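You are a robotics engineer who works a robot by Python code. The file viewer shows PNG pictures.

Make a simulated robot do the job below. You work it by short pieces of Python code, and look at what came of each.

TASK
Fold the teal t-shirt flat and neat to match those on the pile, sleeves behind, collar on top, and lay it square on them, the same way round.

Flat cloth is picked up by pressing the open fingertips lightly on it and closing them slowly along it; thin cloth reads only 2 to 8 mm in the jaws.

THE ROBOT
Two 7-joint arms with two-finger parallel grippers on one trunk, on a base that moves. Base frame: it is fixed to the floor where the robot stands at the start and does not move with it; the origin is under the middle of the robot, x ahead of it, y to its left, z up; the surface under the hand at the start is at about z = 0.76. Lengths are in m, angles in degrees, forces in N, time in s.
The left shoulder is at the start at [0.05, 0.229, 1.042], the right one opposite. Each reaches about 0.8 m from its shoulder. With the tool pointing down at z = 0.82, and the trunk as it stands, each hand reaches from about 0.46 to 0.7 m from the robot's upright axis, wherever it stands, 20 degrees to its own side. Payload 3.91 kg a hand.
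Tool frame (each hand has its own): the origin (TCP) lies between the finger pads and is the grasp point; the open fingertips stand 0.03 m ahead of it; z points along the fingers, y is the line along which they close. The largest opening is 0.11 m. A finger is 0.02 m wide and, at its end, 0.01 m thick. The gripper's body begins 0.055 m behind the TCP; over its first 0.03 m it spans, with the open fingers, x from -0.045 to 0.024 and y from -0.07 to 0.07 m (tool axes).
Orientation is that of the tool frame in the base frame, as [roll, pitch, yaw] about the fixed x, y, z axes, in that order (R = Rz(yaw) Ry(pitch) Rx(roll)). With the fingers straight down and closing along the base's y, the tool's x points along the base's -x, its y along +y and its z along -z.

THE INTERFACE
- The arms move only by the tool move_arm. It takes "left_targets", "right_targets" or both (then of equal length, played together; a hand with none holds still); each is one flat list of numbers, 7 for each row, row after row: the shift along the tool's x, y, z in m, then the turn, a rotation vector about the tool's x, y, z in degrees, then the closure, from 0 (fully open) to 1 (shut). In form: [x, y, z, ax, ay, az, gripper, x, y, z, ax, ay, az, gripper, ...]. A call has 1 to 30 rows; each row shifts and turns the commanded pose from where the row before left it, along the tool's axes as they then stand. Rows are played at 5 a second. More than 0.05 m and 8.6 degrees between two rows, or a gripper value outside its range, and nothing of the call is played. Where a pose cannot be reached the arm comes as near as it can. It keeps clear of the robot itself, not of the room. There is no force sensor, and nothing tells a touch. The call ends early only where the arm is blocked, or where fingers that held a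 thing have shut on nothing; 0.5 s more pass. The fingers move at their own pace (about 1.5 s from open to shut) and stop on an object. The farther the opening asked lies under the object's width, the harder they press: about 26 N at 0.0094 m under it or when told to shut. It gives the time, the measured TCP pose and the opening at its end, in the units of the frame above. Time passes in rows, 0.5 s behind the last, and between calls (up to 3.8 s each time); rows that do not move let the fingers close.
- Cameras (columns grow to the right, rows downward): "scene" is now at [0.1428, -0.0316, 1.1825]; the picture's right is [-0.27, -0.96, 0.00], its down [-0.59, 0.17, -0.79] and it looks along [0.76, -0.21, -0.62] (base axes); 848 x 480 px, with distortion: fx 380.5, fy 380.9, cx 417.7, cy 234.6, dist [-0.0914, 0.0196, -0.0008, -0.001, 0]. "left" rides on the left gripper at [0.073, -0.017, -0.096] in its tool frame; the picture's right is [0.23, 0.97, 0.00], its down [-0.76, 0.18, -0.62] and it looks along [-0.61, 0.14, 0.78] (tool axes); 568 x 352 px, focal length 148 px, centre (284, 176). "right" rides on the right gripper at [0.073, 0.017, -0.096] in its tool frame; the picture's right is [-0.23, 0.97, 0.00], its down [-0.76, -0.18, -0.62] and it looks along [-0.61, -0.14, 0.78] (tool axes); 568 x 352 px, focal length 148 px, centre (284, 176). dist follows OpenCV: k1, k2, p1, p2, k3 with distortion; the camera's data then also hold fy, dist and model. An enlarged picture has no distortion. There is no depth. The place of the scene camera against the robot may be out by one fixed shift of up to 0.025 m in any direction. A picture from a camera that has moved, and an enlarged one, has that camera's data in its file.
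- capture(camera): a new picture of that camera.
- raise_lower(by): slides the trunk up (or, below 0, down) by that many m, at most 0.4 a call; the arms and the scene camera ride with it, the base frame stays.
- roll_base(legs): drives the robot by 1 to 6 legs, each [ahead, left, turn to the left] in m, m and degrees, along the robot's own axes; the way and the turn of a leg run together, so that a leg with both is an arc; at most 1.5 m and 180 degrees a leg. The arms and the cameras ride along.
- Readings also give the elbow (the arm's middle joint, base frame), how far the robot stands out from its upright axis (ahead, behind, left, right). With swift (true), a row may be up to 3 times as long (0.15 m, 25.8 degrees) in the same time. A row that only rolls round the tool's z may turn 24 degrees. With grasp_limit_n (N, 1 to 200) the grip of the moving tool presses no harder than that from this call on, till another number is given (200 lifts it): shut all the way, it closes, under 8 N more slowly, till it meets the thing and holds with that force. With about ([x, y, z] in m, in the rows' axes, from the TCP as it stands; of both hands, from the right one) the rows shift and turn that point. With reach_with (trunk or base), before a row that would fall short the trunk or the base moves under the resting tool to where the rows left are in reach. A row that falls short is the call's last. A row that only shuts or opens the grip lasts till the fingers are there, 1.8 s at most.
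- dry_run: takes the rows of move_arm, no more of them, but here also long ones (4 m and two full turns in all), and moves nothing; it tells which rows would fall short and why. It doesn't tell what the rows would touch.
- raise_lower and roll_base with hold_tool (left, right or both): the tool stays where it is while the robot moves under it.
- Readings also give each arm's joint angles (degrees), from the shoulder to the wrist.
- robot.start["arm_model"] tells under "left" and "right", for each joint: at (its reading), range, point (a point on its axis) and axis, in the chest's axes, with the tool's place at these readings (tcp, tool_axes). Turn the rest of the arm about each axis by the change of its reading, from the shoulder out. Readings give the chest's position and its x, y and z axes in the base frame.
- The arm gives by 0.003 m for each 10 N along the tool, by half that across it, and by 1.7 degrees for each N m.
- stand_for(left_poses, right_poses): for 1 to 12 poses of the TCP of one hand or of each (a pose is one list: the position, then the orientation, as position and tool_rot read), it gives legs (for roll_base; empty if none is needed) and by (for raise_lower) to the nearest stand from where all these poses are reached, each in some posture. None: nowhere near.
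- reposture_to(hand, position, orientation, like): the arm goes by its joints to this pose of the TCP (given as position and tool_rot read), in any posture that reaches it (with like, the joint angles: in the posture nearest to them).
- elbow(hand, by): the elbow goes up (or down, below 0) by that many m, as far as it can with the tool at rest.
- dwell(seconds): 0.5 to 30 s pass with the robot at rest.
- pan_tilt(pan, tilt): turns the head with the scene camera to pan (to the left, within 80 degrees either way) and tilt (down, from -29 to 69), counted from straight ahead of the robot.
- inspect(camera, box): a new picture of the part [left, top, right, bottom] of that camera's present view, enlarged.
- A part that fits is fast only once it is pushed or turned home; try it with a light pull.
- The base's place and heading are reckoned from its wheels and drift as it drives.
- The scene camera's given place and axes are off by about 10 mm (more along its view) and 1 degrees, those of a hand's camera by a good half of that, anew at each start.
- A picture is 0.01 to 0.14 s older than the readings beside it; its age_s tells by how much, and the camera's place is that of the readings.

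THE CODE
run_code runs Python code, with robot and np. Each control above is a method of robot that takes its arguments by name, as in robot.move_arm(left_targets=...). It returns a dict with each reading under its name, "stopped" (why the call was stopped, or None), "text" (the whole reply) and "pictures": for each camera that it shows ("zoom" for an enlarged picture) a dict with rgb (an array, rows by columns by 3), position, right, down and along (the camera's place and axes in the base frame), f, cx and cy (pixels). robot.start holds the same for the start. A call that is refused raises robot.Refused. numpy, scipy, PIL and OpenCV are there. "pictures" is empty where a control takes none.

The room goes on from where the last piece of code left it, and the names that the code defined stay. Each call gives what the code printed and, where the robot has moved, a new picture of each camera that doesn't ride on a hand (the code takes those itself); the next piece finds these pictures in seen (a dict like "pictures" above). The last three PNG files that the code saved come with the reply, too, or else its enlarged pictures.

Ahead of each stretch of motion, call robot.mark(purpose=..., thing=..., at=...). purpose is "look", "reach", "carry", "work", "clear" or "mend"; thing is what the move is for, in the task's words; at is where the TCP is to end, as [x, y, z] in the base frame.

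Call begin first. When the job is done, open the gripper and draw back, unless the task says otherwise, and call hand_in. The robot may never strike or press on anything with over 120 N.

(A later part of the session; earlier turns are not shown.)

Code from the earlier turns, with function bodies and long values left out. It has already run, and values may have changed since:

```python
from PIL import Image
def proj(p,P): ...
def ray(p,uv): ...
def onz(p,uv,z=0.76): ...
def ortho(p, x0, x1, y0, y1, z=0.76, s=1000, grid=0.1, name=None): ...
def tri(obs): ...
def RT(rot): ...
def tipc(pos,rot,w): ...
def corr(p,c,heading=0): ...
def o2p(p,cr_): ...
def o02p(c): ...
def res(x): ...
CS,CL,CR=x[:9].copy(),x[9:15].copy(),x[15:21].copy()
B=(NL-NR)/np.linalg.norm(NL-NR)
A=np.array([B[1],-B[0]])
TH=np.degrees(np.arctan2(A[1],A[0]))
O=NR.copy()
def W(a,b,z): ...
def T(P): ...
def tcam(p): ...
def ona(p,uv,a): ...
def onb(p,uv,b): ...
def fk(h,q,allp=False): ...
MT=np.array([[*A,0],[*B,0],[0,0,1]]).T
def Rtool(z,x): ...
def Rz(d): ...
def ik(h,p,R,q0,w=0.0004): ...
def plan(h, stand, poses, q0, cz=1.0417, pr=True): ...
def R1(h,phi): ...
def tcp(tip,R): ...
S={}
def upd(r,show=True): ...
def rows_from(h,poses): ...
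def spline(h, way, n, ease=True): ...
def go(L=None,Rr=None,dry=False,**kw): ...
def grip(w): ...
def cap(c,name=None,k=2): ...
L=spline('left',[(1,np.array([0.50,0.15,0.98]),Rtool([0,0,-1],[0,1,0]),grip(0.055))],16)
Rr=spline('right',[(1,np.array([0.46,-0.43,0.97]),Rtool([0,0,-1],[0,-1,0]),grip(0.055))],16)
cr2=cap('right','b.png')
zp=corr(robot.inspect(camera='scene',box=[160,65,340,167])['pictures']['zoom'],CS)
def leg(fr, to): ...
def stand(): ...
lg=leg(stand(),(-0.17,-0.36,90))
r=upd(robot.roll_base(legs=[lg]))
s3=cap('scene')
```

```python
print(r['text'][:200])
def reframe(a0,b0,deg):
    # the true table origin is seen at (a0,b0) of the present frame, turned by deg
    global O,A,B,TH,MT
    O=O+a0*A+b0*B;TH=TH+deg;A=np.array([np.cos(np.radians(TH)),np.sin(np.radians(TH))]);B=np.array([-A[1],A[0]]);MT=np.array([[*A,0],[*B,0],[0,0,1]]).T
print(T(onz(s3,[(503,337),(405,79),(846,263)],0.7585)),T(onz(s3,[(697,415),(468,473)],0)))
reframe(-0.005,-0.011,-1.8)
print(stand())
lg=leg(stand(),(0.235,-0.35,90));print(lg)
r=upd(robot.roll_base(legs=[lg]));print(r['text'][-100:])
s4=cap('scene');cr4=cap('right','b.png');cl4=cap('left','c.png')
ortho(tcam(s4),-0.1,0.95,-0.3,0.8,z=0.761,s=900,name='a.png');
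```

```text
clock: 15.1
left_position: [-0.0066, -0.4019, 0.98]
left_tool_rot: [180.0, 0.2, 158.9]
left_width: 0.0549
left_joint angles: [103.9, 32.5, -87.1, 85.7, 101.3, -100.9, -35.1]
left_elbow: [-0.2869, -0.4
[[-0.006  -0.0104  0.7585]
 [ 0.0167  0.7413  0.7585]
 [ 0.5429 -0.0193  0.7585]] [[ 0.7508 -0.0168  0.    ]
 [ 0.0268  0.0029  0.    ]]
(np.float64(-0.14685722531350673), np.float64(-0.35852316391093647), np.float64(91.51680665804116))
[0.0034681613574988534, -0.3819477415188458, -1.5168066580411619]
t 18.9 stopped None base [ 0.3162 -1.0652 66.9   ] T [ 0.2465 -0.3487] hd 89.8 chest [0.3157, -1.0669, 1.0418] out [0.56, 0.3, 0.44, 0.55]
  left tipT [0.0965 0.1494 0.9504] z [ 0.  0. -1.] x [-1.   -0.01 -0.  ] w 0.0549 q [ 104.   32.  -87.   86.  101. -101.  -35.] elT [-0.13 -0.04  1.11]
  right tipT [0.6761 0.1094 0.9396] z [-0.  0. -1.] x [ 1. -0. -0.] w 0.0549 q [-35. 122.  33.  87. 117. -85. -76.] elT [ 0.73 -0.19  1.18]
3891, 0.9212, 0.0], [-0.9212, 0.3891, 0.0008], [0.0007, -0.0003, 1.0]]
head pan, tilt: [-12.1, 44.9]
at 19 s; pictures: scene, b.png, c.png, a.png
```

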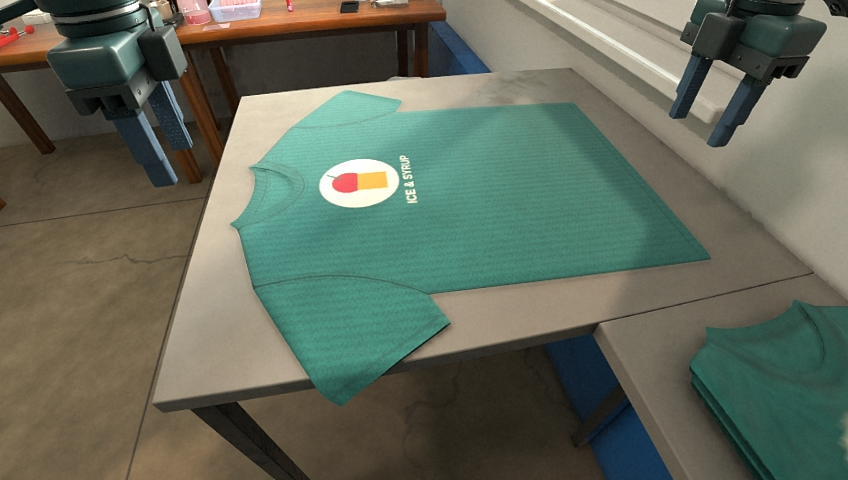

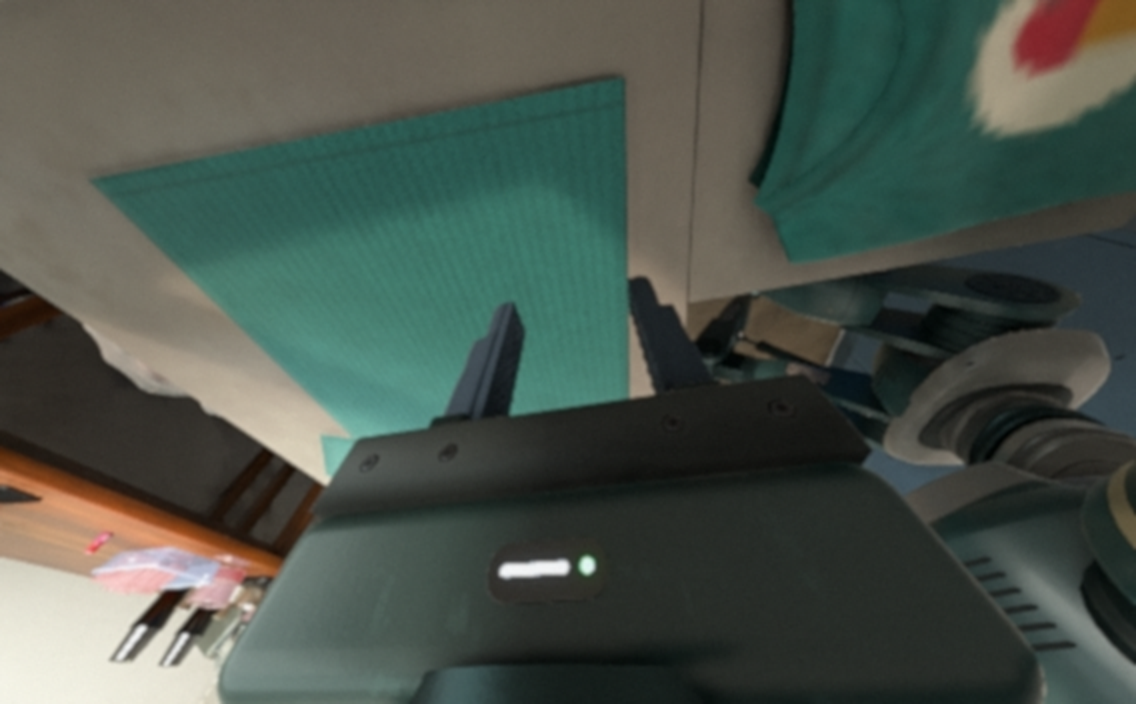

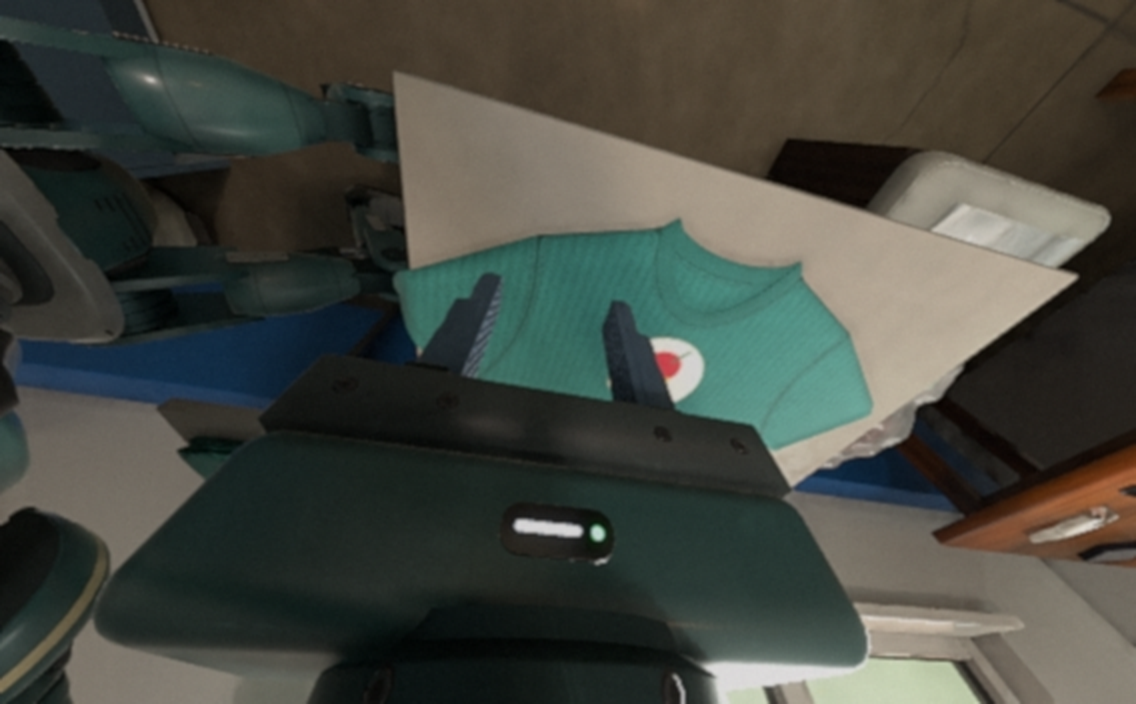

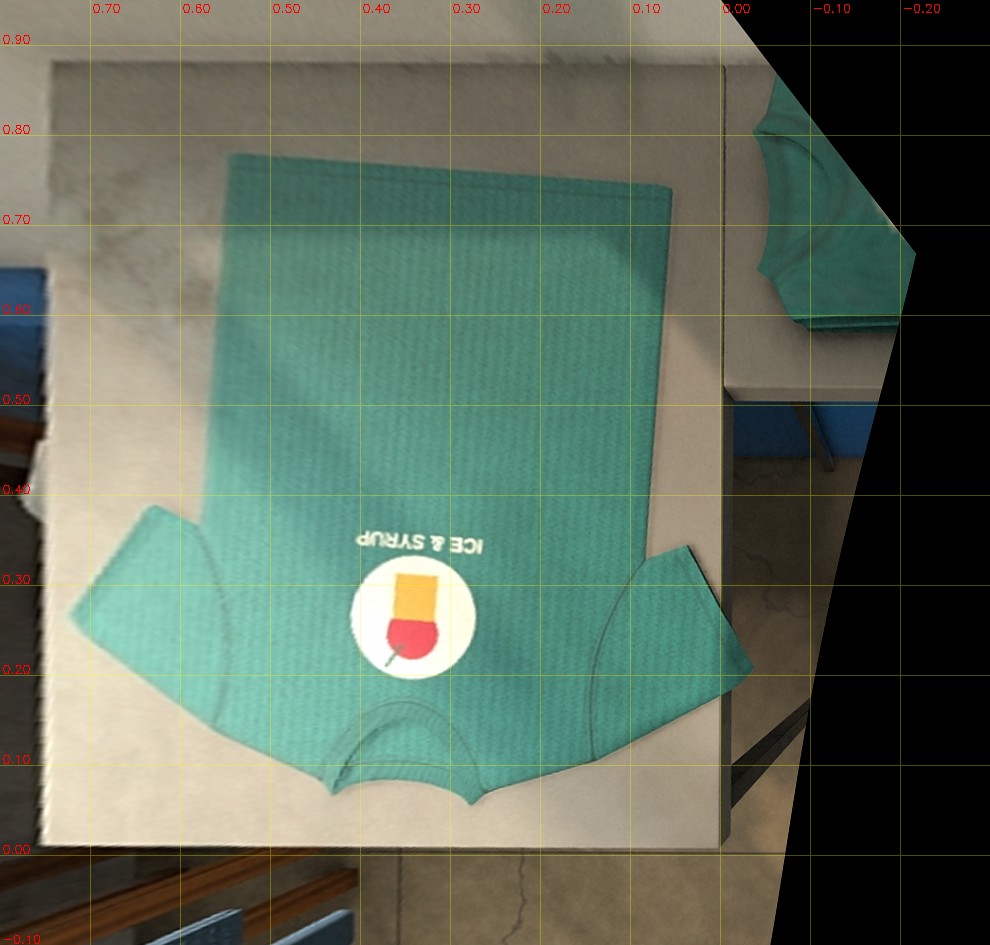

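```python
ortho(tcam(cl4),-0.03,0.33,-0.05,0.5,z=0.761,s=1800,grid=0.05,name='a.png');
ortho(tcam(cr4),0.48,0.84,-0.2,0.35,z=0.761,s=1800,grid=0.05,name='b.png');
def t_(obs):
    X,e=tri(obs);return T(X)[0],e
print('hemR',t_([(s4,(710,259)),(cr4,(623/2,76/2))]))
print('hemL',t_([(s4,(573,102)),(cr4,(92/2,180/2))]))
print('side corner',t_([(s4,(598,323)),(cr4,(689/2,302/2))]))
print('corner',t_([(s4,(153,403)),(cl4,(394/2,71/2))]))
print('collarR',t_([(s4,(230,224)),(cl4,(680/2,218/2))]))
print('shoulderR',t_([(s4,(254,288)),(cl4,(540/2,235/2))]))
print(T(onz(s4,[(710,259),(573,102),(230,224),(249,167),(254,288),(431,294),(401,112),(359,183)],0.761)))
```

```text
hemR (array([0.7564, 0.0524, 0.751 ]), [array([6.3, 2.4]), array([-4.2,  5.3])])
hemL (array([0.7997, 0.5661, 0.7431]), [array([0.7, 2.1]), array([-3.1,  1.5])])
side corner (array([ 0.5328, -0.0058,  0.7476]), [array([6.4, 4.7]), array([-3.2,  2.4])])
corner (array([ 0.0221, -0.0015,  0.7711]), [array([ 6.7, -3.7]), array([-3.5, -5.6])])
collarR (array([0.0688, 0.2591, 0.7799]), [array([ 2.8, -3.2]), array([-1.1, -3.1])])
shoulderR (array([0.1164, 0.1302, 0.7768]), [array([ 3.7, -3.7]), array([-1.5, -3. ])])
[[0.738  0.0523 0.761 ]
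 [0.7804 0.5435 0.761 ]
 [0.0559 0.2753 0.761 ]
 [0.068  0.4298 0.761 ]
 [0.106  0.1386 0.761 ]
 [0.3316 0.0821 0.761 ]
 [0.3783 0.5738 0.761 ]
 [0.2637 0.3347 0.761 ]]
at 19 s; pictures: a.png, b.png
```

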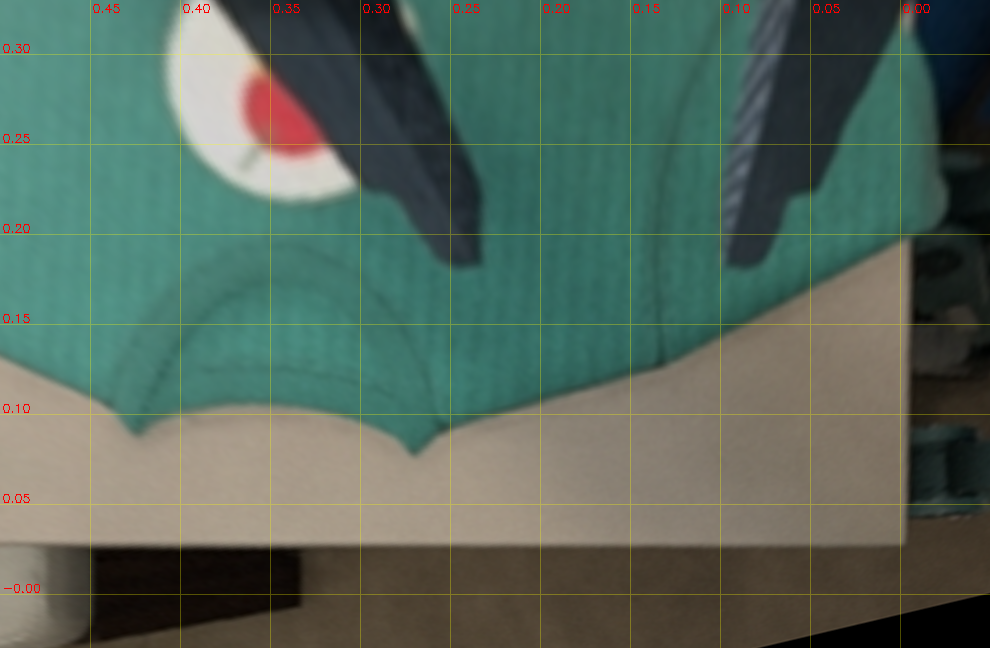

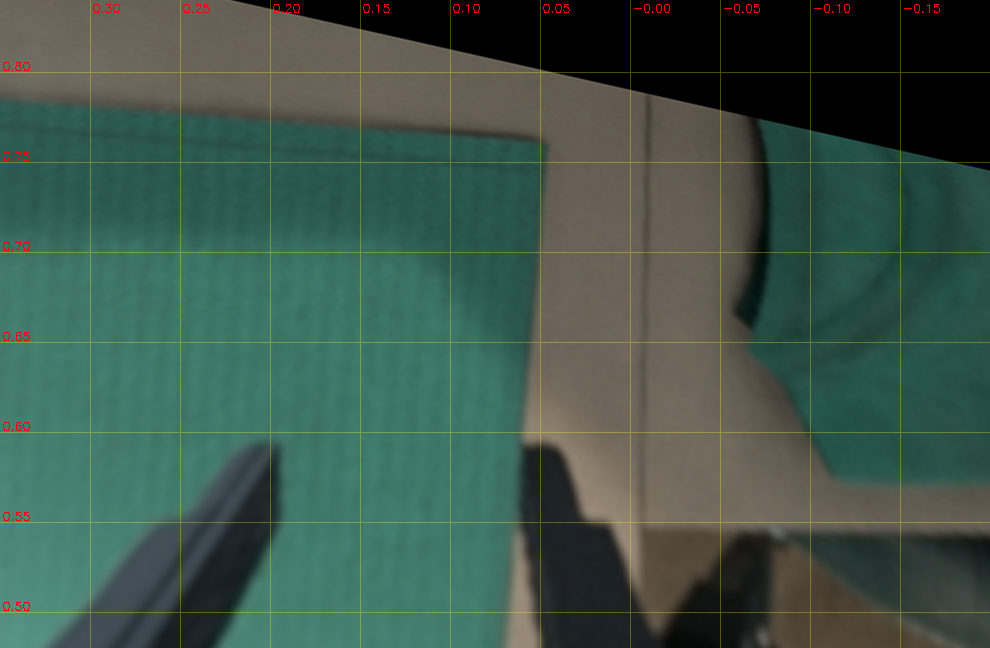

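```python
def cap(c,name=None,k=2):
    p=robot.capture(camera=c)['pictures'][c]
    if name: Image.fromarray(p['rgb']).resize((p['rgb'].shape[1]*k,p['rgb'].shape[0]*k),Image.LANCZOS).save(name)
    return corr(p,CS if c=='scene' else CL if c=='left' else CR)
def zoom(box,name=None,c='scene'):
    p=robot.inspect(camera=c,box=box)['pictures']['zoom']
    if name: Image.fromarray(p['rgb']).save(name)
    return corr(p,CS if c=='scene' else CL if c=='left' else CR)
s4=cap('scene')
reframe(0.026,-0.004,0)
print(stand())
print('hemR',t_([(s4,(710,259)),(cr4,(623/2,76/2))]))
print('hemL',t_([(s4,(573,102)),(cr4,(92/2,180/2))]))
print('side corner',t_([(s4,(598,323)),(cr4,(689/2,302/2))]))
print('corner',t_([(s4,(153,403)),(cl4,(394/2,71/2))]))
print('collarR',t_([(s4,(230,224)),(cl4,(680/2,218/2))]))
print('shoulderR',t_([(s4,(254,288)),(cl4,(540/2,235/2))]))
print(T(onz(s4,[(710,259),(573,102),(230,224),(249,167),(254,288),(431,294),(401,112),(359,183)],0.761)))
print(T(onz(cl4,np.array([(680,218),(800,262),(540,235)])/2,0.761)),T(onz(cr4,np.array([(623,76),(92,180)])/2,0.761)))
zoom([620,200,762,280],'a.png');zoom([380,290,522,370],'b.png');
```

```text
(np.float64(0.22045864610711804), np.float64(-0.34469233034330243), np.float64(89.81680665804117))
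hemR (array([0.734 , 0.0516, 0.7585]), [array([1.3, 0.5]), array([-0.9,  1.1])])
hemL (array([0.7714, 0.5397, 0.7605]), [array([0.3, 0.7]), array([-1.1,  0.6])])
side corner (array([ 0.5159, -0.0049,  0.7557]), [array([1.6, 1.2]), array([-0.8,  0.6])])
corner (array([0.0008, 0.0011, 0.7591]), [array([ 1. , -0.5]), array([-0.5, -0.8])])
collarR (array([0.0493, 0.2736, 0.7628]), [array([ 0.7, -0.8]), array([-0.3, -0.7])])
shoulderR (array([0.0992, 0.1371, 0.7627]), [array([ 0.7, -0.7]), array([-0.3, -0.5])])
[[0.7298 0.0513 0.761 ]
 [0.7722 0.5425 0.761 ]
 [0.0476 0.2743 0.761 ]
 [0.0597 0.4288 0.761 ]
 [0.0978 0.1376 0.761 ]
 [0.3233 0.081  0.761 ]
 [0.37   0.5728 0.761 ]
 [0.2555 0.3336 0.761 ]]
[[0.0508 0.2755 0.761 ]
 [0.0627 0.4295 0.761 ]
 [0.1007 0.1378 0.761 ]] [[0.7348 0.0506 0.761 ]
 [0.7715 0.5359 0.761 ]]
at 19 s; pictures: a.png, b.png
```

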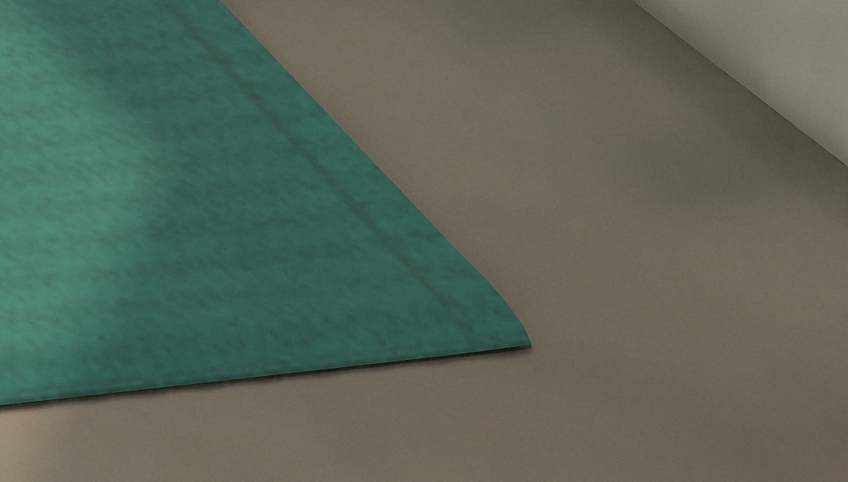

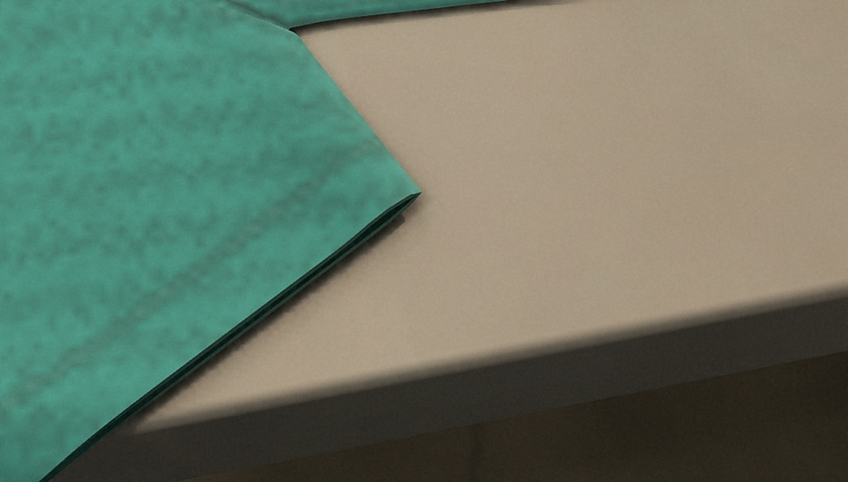

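```python
def RS(h,phi,yaw=0):
    return MT@Rz(yaw)@R1(h,phi)
def P_(tip,R): return W(*tip)-0.03*R[:,2]
YAW=-4.6
GL=(0.099,0.207);GR=(0.722,0.1565)
RL,RR=RS('left',0,YAW),RS('right',0,YAW)
L=spline('left',[(0.6,P_((*GL,0.83),RL),RL,grip(0.05)),(1,P_((*GL,0.770),RL),RL,grip(0.05))],9)
Rr=spline('right',[(0.6,P_((*GR,0.83),RR),RR,grip(0.05)),(1,P_((*GR,0.770),RR),RR,grip(0.05))],9)
d=go(L,Rr,dry=True)
if 'every row' in d['text']:
    robot.mark(purpose='reach',thing='teal t-shirt, shoulder and hem',at=[float(v) for v in Rr[-1][0]])
    go(L,Rr)
    cl5=cap('left','a.png');cr5=cap('right','b.png')
```

```text
left max step 0.030 m 1.2 deg
right max step 0.032 m 1.1 deg
every row is in reach
t 21.1 stopped None base [ 0.3158 -1.0651 66.9   ] T [ 0.2201 -0.3448] hd 89.8 chest [0.3147, -1.0663, 1.0425] out [0.61, 0.3, 0.4, 0.6]
  left tipT [0.0983 0.2072 0.7694] z [-0. -0. -1.] x [-1.    0.08  0.  ] w 0.0518 q [ 87.  23. -95.  72.  89. -83. -46.] elT [-0.11 -0.    1.02]
  right tipT [0.7213 0.1565 0.7702] z [-0. -0. -1.] x [ 1.   -0.08  0.  ] w 0.0518 q [-63. 127.  30.  67. 123. -64. -88.] elT [ 0.69 -0.12  1.11]
at 21 s; pictures: scene, a.png, b.png
```

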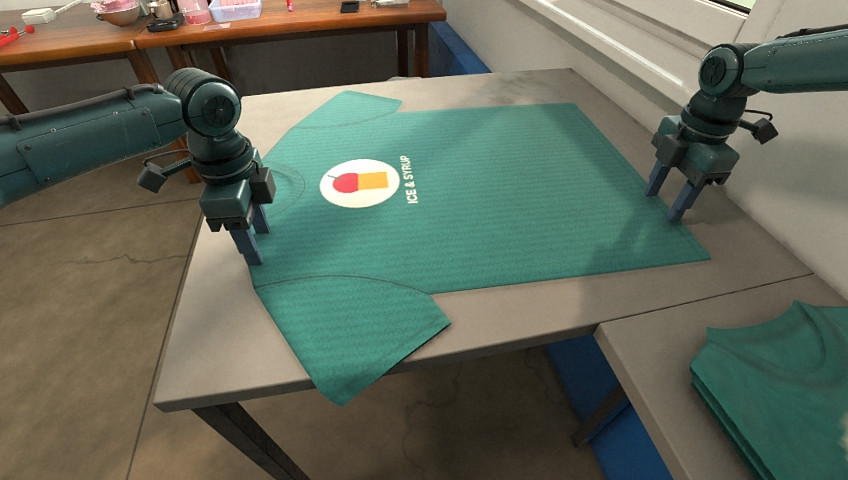

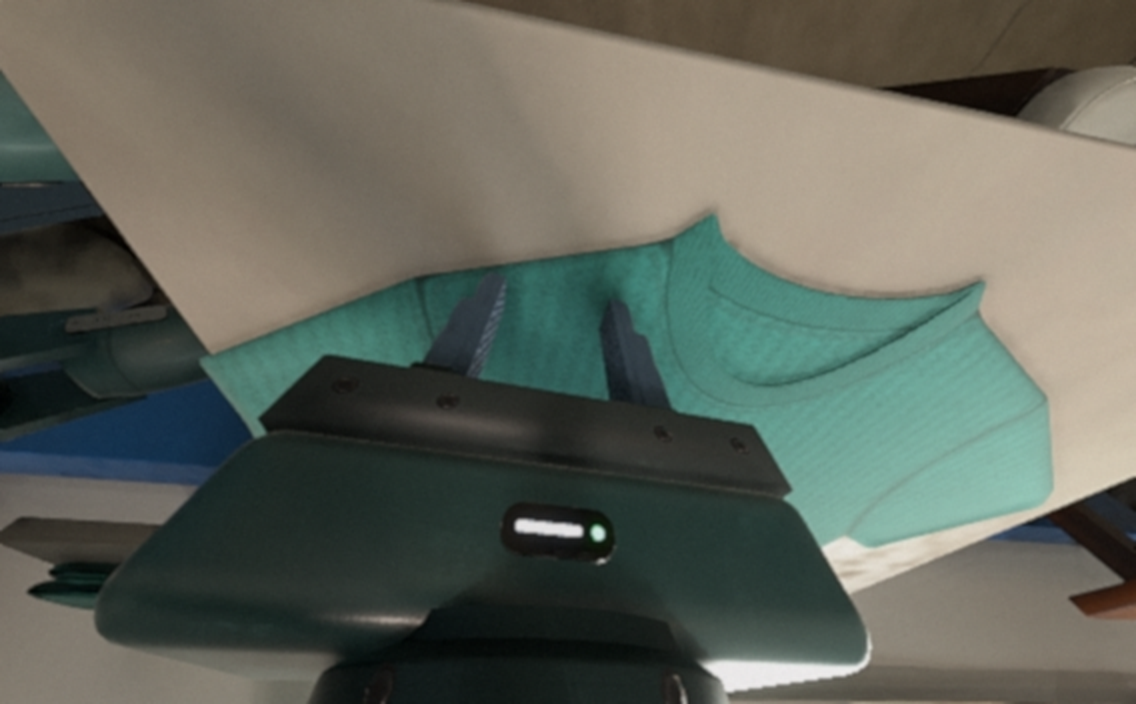

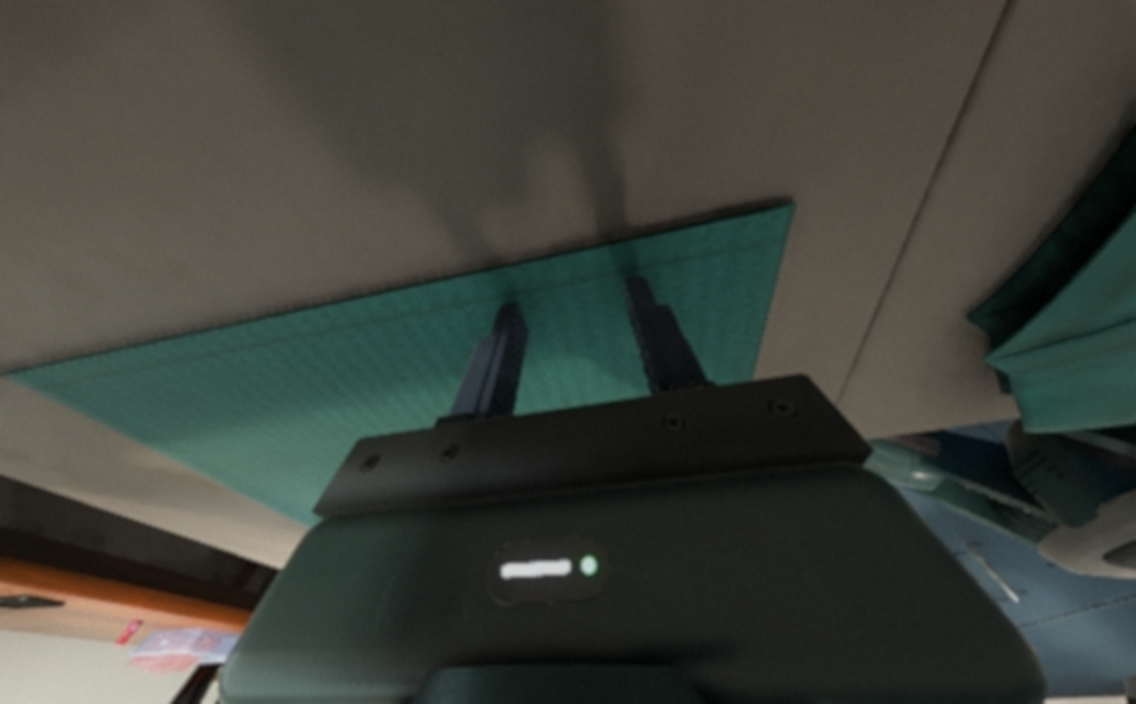

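```python
ZT=0.758
SPAN=np.hypot(GR[0]-GL[0],GR[1]-GL[1]);print(SPAN)
def pair(ac,bc,h,phi,yaw=0,span=None,g=1.0):
    span=SPAN if span is None else span
    e=np.array([np.cos(np.radians(yaw)),np.sin(np.radians(yaw))]);c=np.array([ac,bc])
    l=c-e*span/2;r_=c+e*span/2;RL,RR=RS('left',phi,yaw),RS('right',phi,yaw)
    return (P_((*l,ZT+h),RL),RL,g),(P_((*r_,ZT+h),RR),RR,g)
ac0,bc0=(GL[0]+GR[0])/2,(GL[1]+GR[1])/2
keys=[(ac0,bc0,0,0,YAW),(ac0,bc0,0.08,5,YAW),(0.40,0.15,0.28,25,-2),(0.39,0.075,0.515,50,0),(0.39,0.226,0.361,50,0),(0.39,0.35,0.265,50,0),(0.39,0.21,0.14,42,0),(0.39,0.07,0.014,35,0)]
ps=[pair(*k) for k in keys]
go([p[0] for p in ps],[p[1] for p in ps],dry=True);
for h,i in(('left',0),('right',1)):
    plan(h,stand(),[(T(p[i][0])[0],MT.T@p[i][1]) for p in ps],S[h]['q'])
```

```text
0.6250433984932566
left max step 0.247 m 25.1 deg
right max step 0.239 m 25.1 deg
every row is in reach
l [0.099 0.207 0.788] err 0.0000 [ 86.  24. -95.  72.  88. -82. -45.] elbow [-0.11 -0.    1.02]
l [0.099 0.204 0.868] err 0.0000 [ 93.  27. -92.  80.  89. -86. -41.] elbow [-0.13 -0.01  1.06]
l [0.087 0.148 1.065] err 0.0000 [111.  36. -80. 100.  88. -97. -28.] elbow [-0.17 -0.05  1.14]
l [0.077 0.052 1.292] err 0.0000 [ 136.   34.  -70.   98.   89. -109.  -27.] elbow [-0.17 -0.11  1.24]
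l [0.077 0.203 1.138] err 0.0000 [116.  37. -82. 100.  70. -87. -28.] elbow [-0.18 -0.06  1.16]
l [0.077 0.327 1.042] err 0.0000 [103.  29. -88.  78.  60. -69. -35.] elbow [-0.14 -0.02  1.11]
l [0.077 0.19  0.92 ] err 0.0000 [ 96.  42. -93. 114.  54. -77. -13.] elbow [-0.2  -0.05  1.07]
l [0.077 0.053 0.797] err 0.0000 [  82.   46. -103.  135.   37.  -84.    6.] elbow [-0.22 -0.07  1.  ]
r [0.722 0.157 0.788] err 0.0000 [-65. 127.  30.  67. 123. -62. -88.] elbow [ 0.69 -0.11  1.11]
r [0.722 0.154 0.868] err 0.0000 [-50. 123.  28.  74. 118. -67. -85.] elbow [ 0.71 -0.15  1.14]
r [0.712 0.126 1.065] err 0.0000 [-17. 112.  32.  87. 107. -79. -80.] elbow [ 0.73 -0.24  1.16]
r [0.703 0.052 1.292] err 0.0000 [  4. 116.  43.  80. 108. -88. -83.] elbow [ 0.72 -0.29  1.19]
r [0.703 0.203 1.138] err 0.0000 [-22. 115.  39.  82. 105. -57. -81.] elbow [ 0.72 -0.23  1.17]
r [0.703 0.327 1.042] err 0.0000 [-54. 130.  46.  58. 118. -40. -92.] elbow [ 0.68 -0.12  1.15]
r [0.703 0.19  0.92 ] err 0.0000 [-45. 101.  42.  96.  85. -45. -71.] elbow [ 0.75 -0.23  1.08]
r [0.703 0.053 0.797] err 0.0000 [-55.  73.  45. 115.  67. -51. -73.] elbow [ 0.75 -0.35  0.99]
at 21 s; pictures: scene
```

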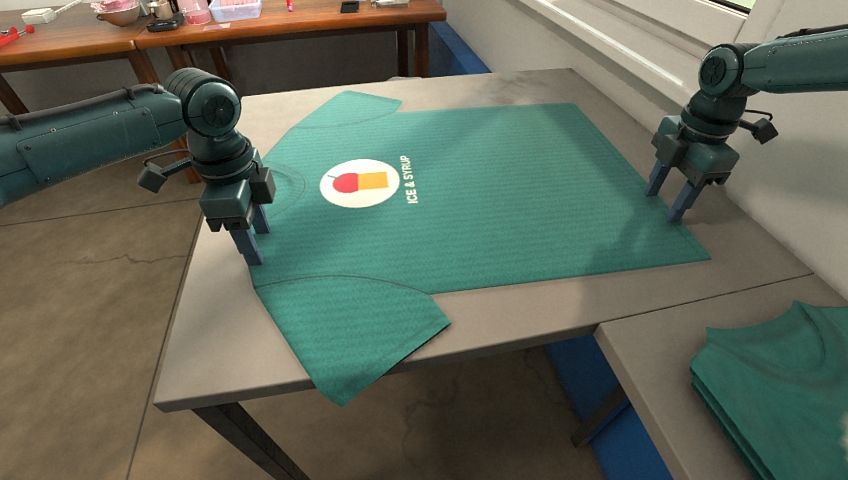

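```python
RL,RR=RS('left',0,YAW),RS('right',0,YAW)
L=spline('left',[(1,P_((GL[0]+0.001,GL[1],0.756),RL),RL,grip(0.05))],4)
Rr=spline('right',[(1,P_((GR[0]+0.002,GR[1],0.756),RR),RR,grip(0.05))],4)
go(L,Rr)
cl5=cap('left','a.png');cr5=cap('right','b.png')
```

```text
t 22.3 stopped None base [ 0.3157 -1.0651 66.9   ] T [ 0.22   -0.3448] hd 89.8 chest [0.3139, -1.0676, 1.0427] out [0.61, 0.3, 0.4, 0.6]
  left tipT [0.0991 0.2072 0.7643] z [ 0.  0. -1.] x [-1.    0.08 -0.  ] w 0.0493 q [ 86.  23. -95.  71.  89. -83. -46.] elT [-0.11 -0.    1.02]
  right tipT [0.7232 0.1563 0.7589] z [ 0.    0.01 -1.  ] x [ 1.   -0.08  0.  ] w 0.049 q [-65. 127.  30.  66. 123. -62. -89.] elT [ 0.69 -0.11  1.11]
at 22 s; pictures: scene, a.png, b.png
```

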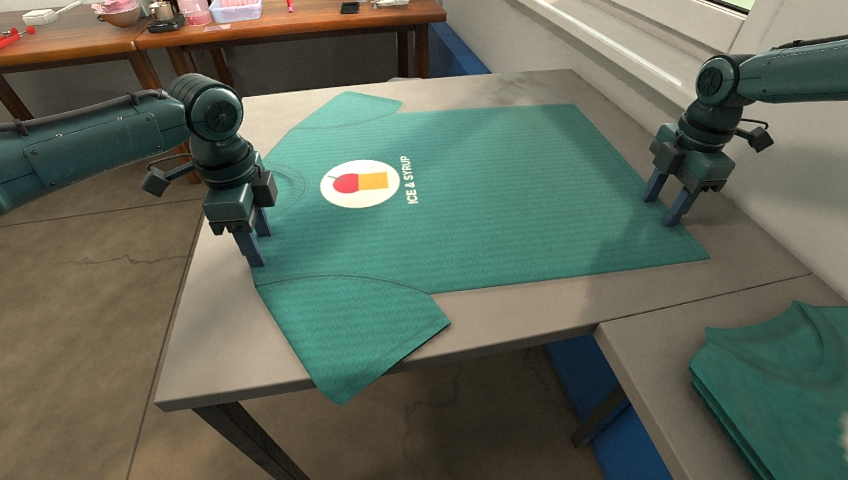

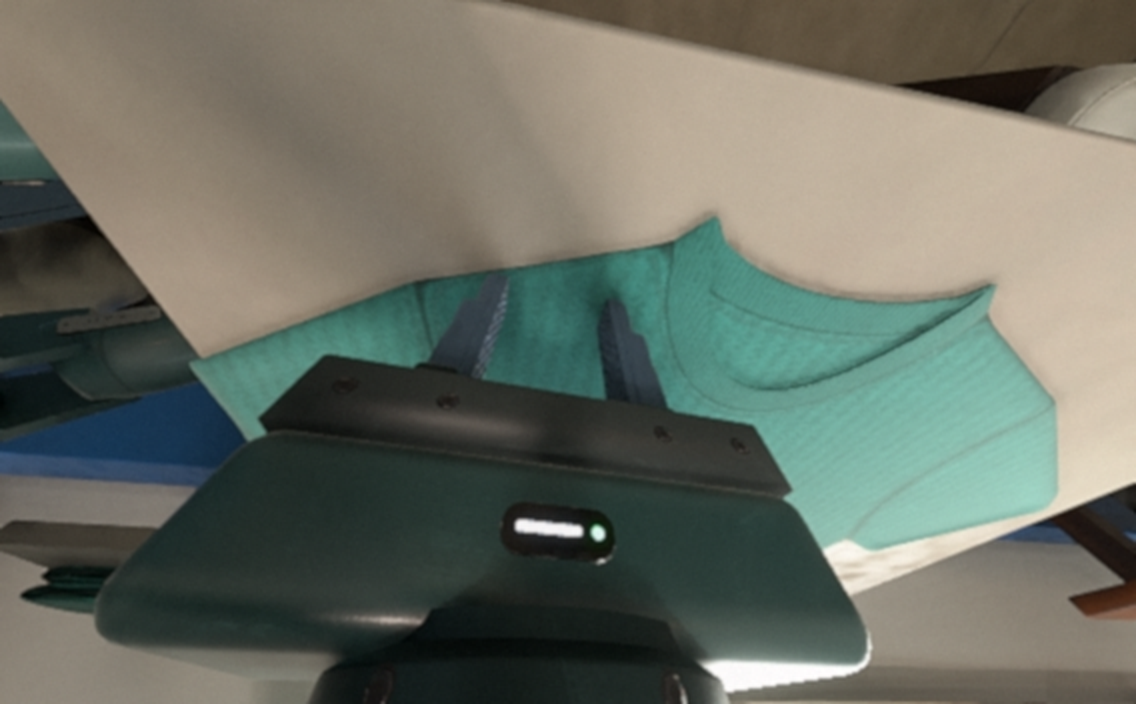

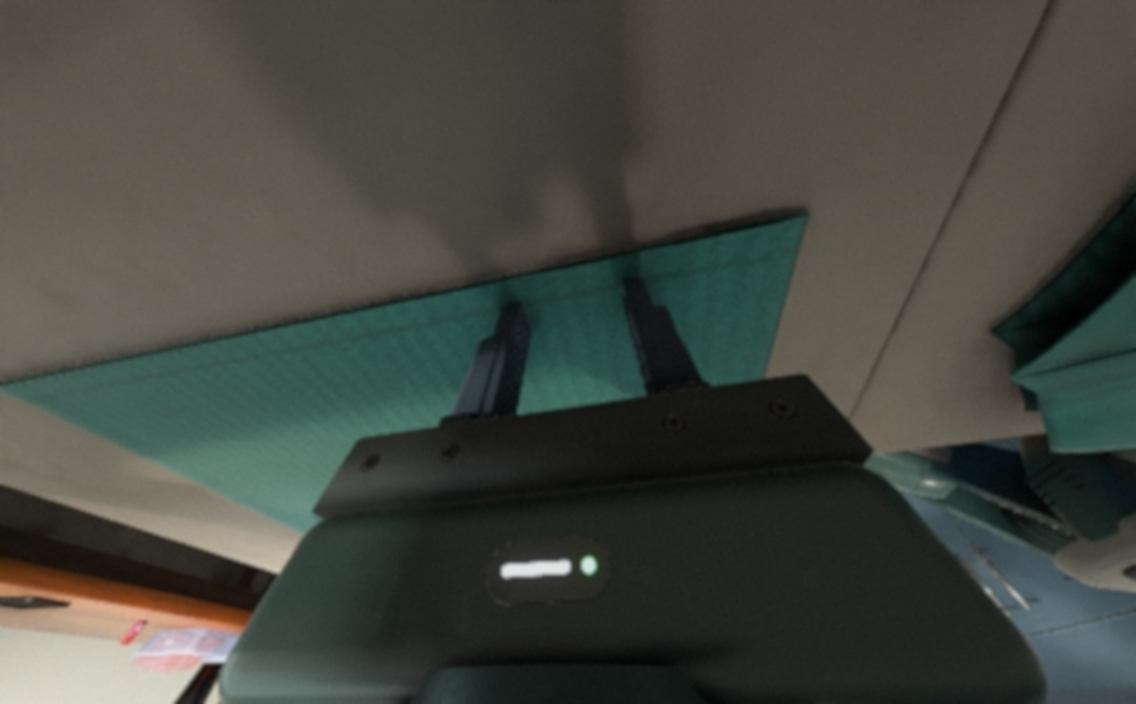

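```python
robot.mark(purpose='reach',thing='teal t-shirt, pinch at shoulder and hem',at=[float(v) for v in S['right']['p']])
g0=grip(0.05);n=12
lt=[];rt=[]
for i in range(n):
    g=g0+(1-g0)*min(1,max(0,i)/(n-2))
    lt+=[0,0,-0.005 if i==0 else 0,0,0,0,g];rt+=[0,0,0,0,0,0,g]
r=upd(robot.move_arm(left_targets=lt,right_targets=rt));S['left']['g']=S['right']['g']=1.0
zoom([200,250,400,352],'a.png',c='left') if False else None
zl=zoom([215,105,345,190],'a.png',c='left');zr=zoom([220,105,350,190],'b.png',c='right')
```

```text
t 36.8 stopped None base [ 0.3158 -1.0651 66.9   ] T [ 0.2201 -0.3448] hd 89.8 chest [0.3141, -1.0669, 1.0425] out [0.61, 0.3, 0.4, 0.6]
  left tipT [0.1002 0.2068 0.7647] z [ 0.01  0.   -1.  ] x [-1.    0.08 -0.01] w 0.0038 q [ 86.  23. -94.  72.  88. -83. -46.] elT [-0.11 -0.    1.02]
  right tipT [0.7234 0.1574 0.7589] z [-0.    0.01 -1.  ] x [ 1.   -0.08 -0.  ] w 0.0035 q [-65. 127.  30.  66. 123. -62. -89.] elT [ 0.69 -0.11  1.11]
at 37 s; pictures: scene, a.png, b.png
```

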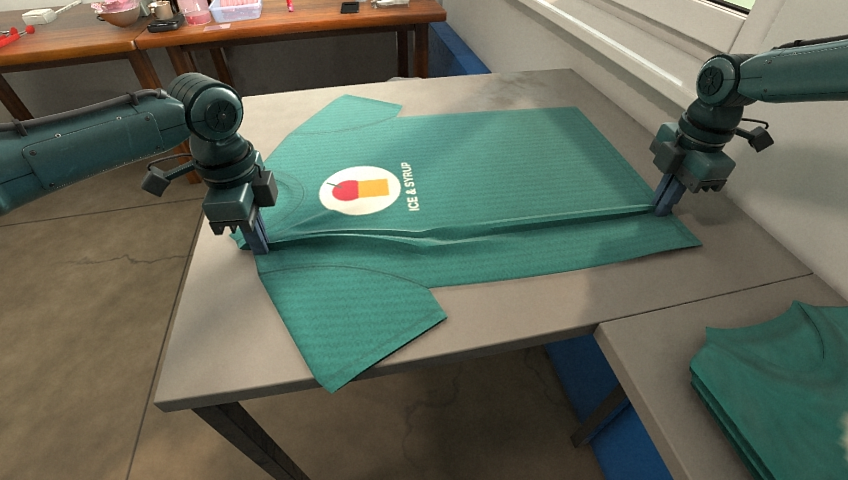

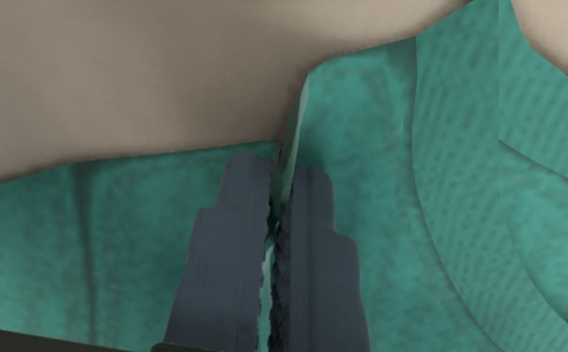

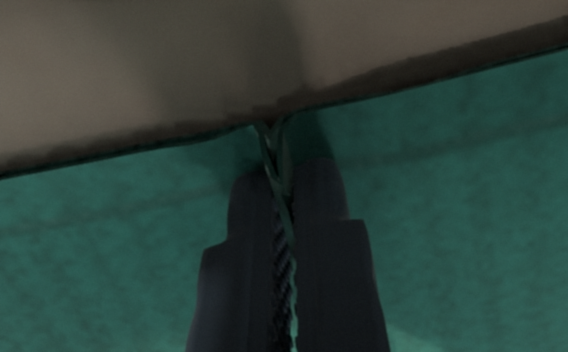

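```python
SPAN=float(np.linalg.norm((S['left']['p']-S['right']['p'])[:2]));print(SPAN)
DZL=0.004
def pairpath(keys,fr,n,ease=True):
    ps=[pair(*k) for k in keys]
    L=spline('left',[(f,p[0][0]+[0,0,DZL],p[0][1],p[0][2]) for f,p in zip(fr,ps)],n,ease)
    Rr=spline('right',[(f,*p[1]) for f,p in zip(fr,ps)],n,ease)
    return L,Rr
L,Rr=pairpath([(ac0,bc0,0.08,5,YAW),(0.40,0.165,0.26,24,-2)],[0.33,1],14)
d=go(L,Rr,dry=True)
if 'every row' in d['text']:
    robot.mark(purpose='work',thing='teal t-shirt, fold the sides under',at=[float(v) for v in Rr[-1][0]])
    go(L,Rr)
    cl5=cap('left','a.png');cr5=cap('right','b.png')
```

```text
0.6254594791031629
left max step 0.024 m 2.7 deg
right max step 0.024 m 2.7 deg
every row is in reach
t 40.2 stopped None base [ 0.3158 -1.0651 66.9   ] T [ 0.2201 -0.3448] hd 89.8 chest [0.3149, -1.0663, 1.0419] out [0.54, 0.3, 0.45, 0.59]
  left tipT [0.0885 0.1773 1.0192] z [ 0.    0.4  -0.92] x [-1.    0.03  0.01] w 0.0038 q [111.  34. -84.  97.  88. -94. -30.] elT [-0.17 -0.05  1.14]
  right tipT [0.7127 0.1548 1.0152] z [ 0.01  0.4  -0.91] x [ 1.   -0.03 -0.  ] w 0.0035 q [-21. 115.  30.  84. 109. -75. -81.] elT [ 0.73 -0.23  1.17]
at 41 s; pictures: scene, a.png, b.png
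```

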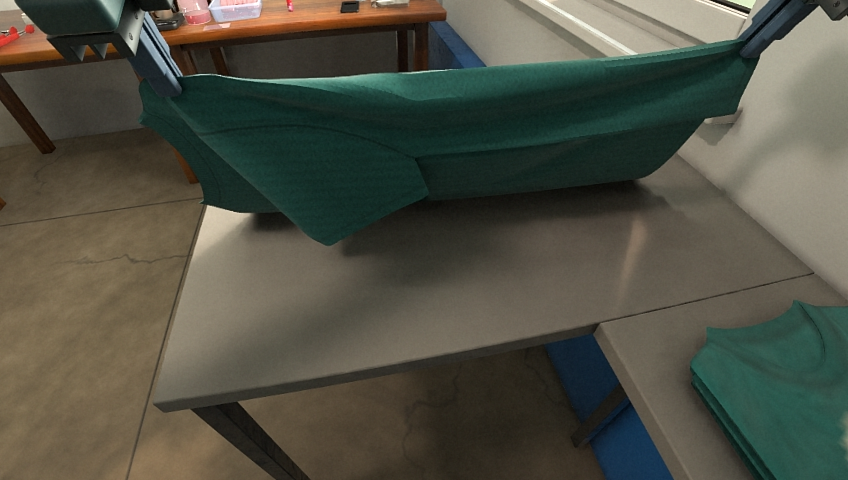

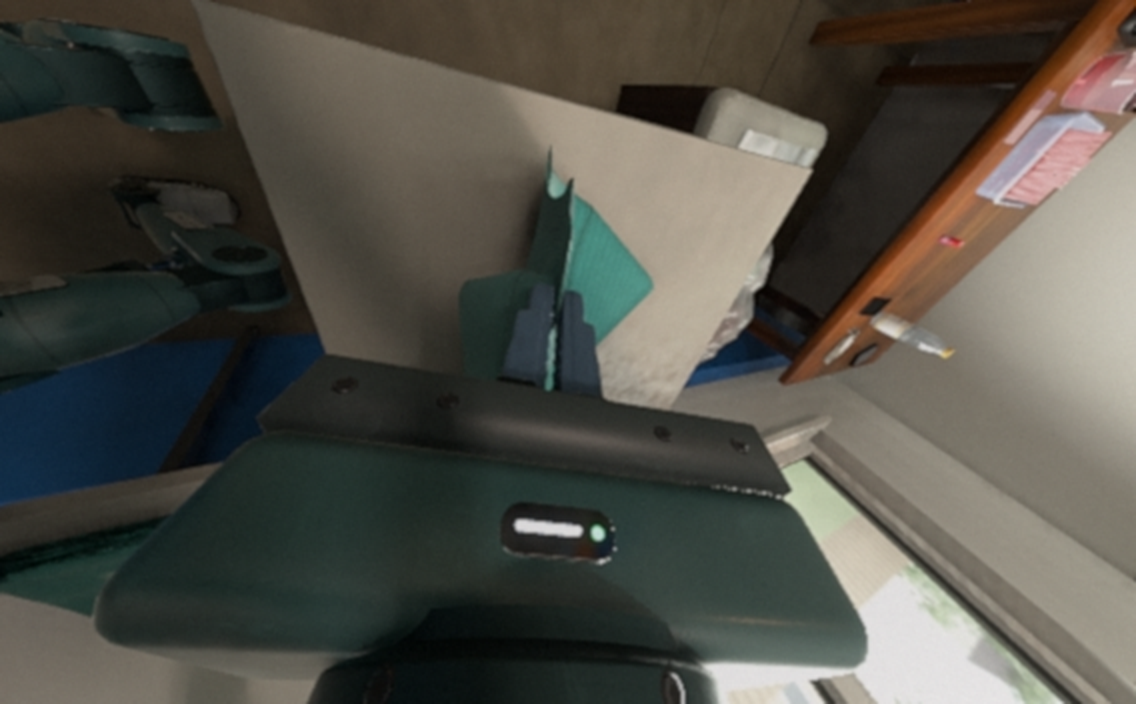

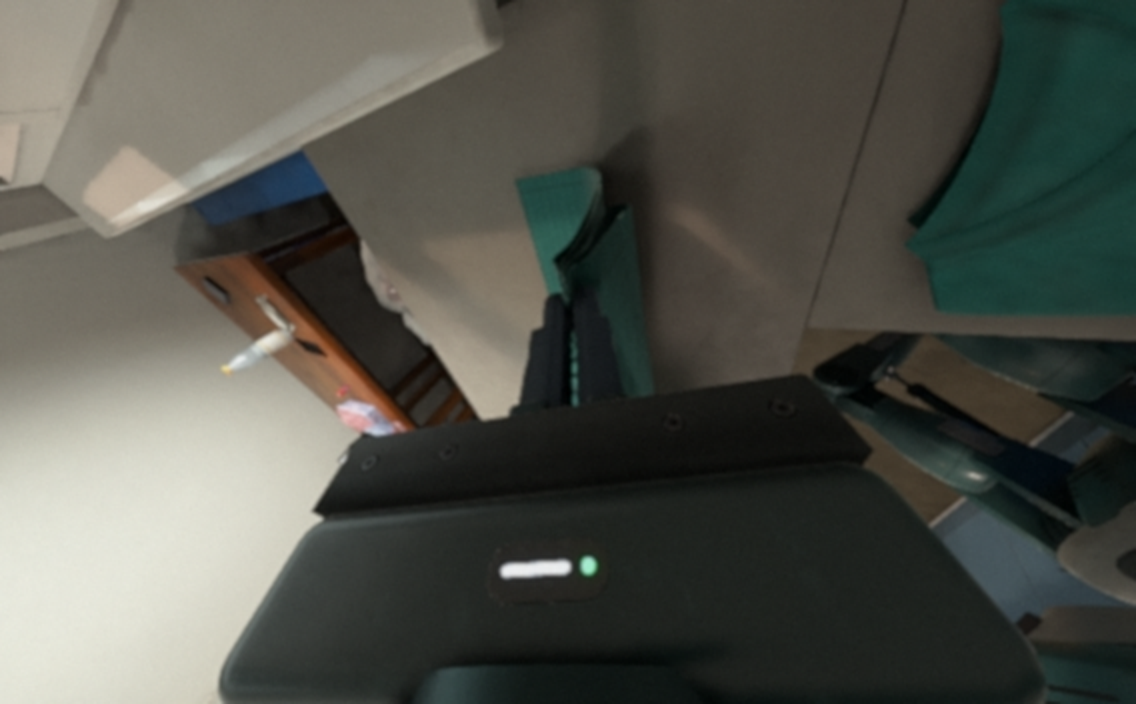

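```python
s5=cap('scene')
print('near sleeve tip',t_([(s5,(328,245)),(cl5,(463/2,284/2))]))
print('near hem corner',t_([(s5,(735,114)),(cr5,(629/2,207/2))]))
for uv,n in(((328,245),'tip'),((429,197),'under'),((416,158),'pit'),((400,72),'top mid')):
    print(n,[onb(s5,[uv],b)[0].round(3) for b in(0.12,0.15,0.18)])
print('far sleeve tip',T(onz(cl5,[(652/2,285/2)],0.761)),'far hem corner',T(onz(cr5,[(517/2,180/2)],0.761)))
zoom([130,50,460,260],'a.png');zoom([200,50,350,200],'b.png',c='left');zoom([220,60,370,200],'c.png',c='right');
```

```text
near sleeve tip (array([0.2003, 0.1652, 0.7909]), [array([-0.4,  0.5]), array([0.2, 0.3])])
near hem corner (array([0.7335, 0.1393, 0.9413]), [array([0.1, 0.1]), array([-0.1,  0.1])])
tip [array([0.207, 0.12 , 0.837]), array([0.203, 0.15 , 0.807]), array([0.199, 0.18 , 0.777])]
under [array([0.327, 0.12 , 0.887]), array([0.334, 0.15 , 0.862]), array([0.341, 0.18 , 0.837])]
pit [array([0.313, 0.12 , 0.94 ]), array([0.319, 0.15 , 0.92 ]), array([0.325, 0.18 , 0.9  ])]
top mid [array([0.3  , 0.12 , 1.029]), array([0.305, 0.15 , 1.017]), array([0.31 , 0.18 , 1.005])]
far sleeve tip [[0.2252 0.4996 0.761 ]] far hem corner [[0.7399 0.3344 0.761 ]]
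at 41 s; pictures: a.png, b.png, c.png
```

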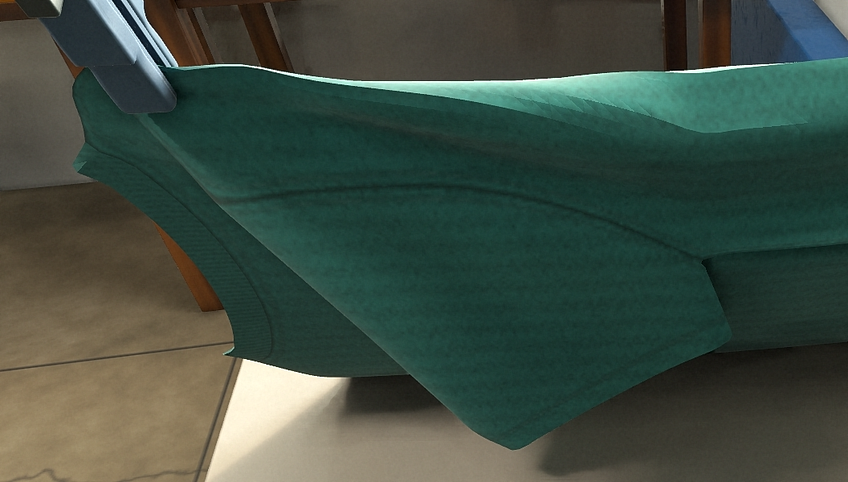

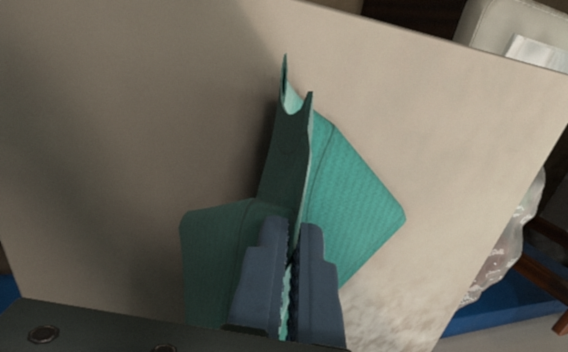

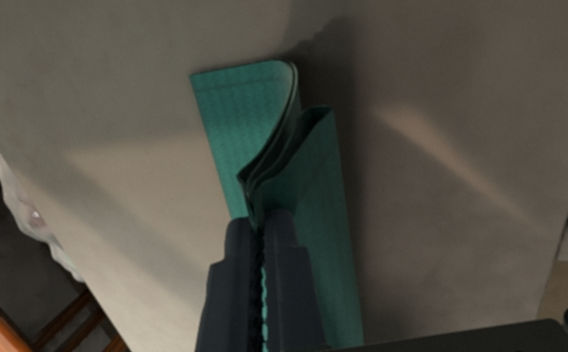

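```python
L,Rr=pairpath([(0.395,0.07,0.53,45,0)],[1],14)
d=go(L,Rr,dry=True)
if 'every row' in d['text']:
    robot.mark(purpose='work',thing='teal t-shirt, fold the sides under',at=[float(v) for v in Rr[-1][0]])
    go(L,Rr)
    cl5=cap('left','a.png');cr5=cap('right','b.png');s5=cap('scene')
```

```text
left max step 0.027 m 2.0 deg
right max step 0.026 m 2.0 deg
every row is in reach
t 44.9 stopped None base [ 0.3158 -1.0651 66.9   ] T [ 0.2201 -0.3448] hd 89.8 chest [0.3149, -1.0665, 1.0414] out [0.43, 0.3, 0.44, 0.58]
  left tipT [0.0816 0.0684 1.291 ] z [ 0.    0.71 -0.71] x [-1.   -0.   -0.01] w 0.0038 q [ 145.   32.  -79.   88.   99. -106.  -31.] elT [-0.16 -0.14  1.27]
  right tipT [0.707  0.0701 1.288 ] z [ 0.01  0.7  -0.71] x [ 1.   -0.    0.01] w 0.0035 q [  3. 124.  39.  70. 115. -91. -88.] elT [ 0.7  -0.29  1.22]
at 45 s; pictures: scene, a.png, b.png
```

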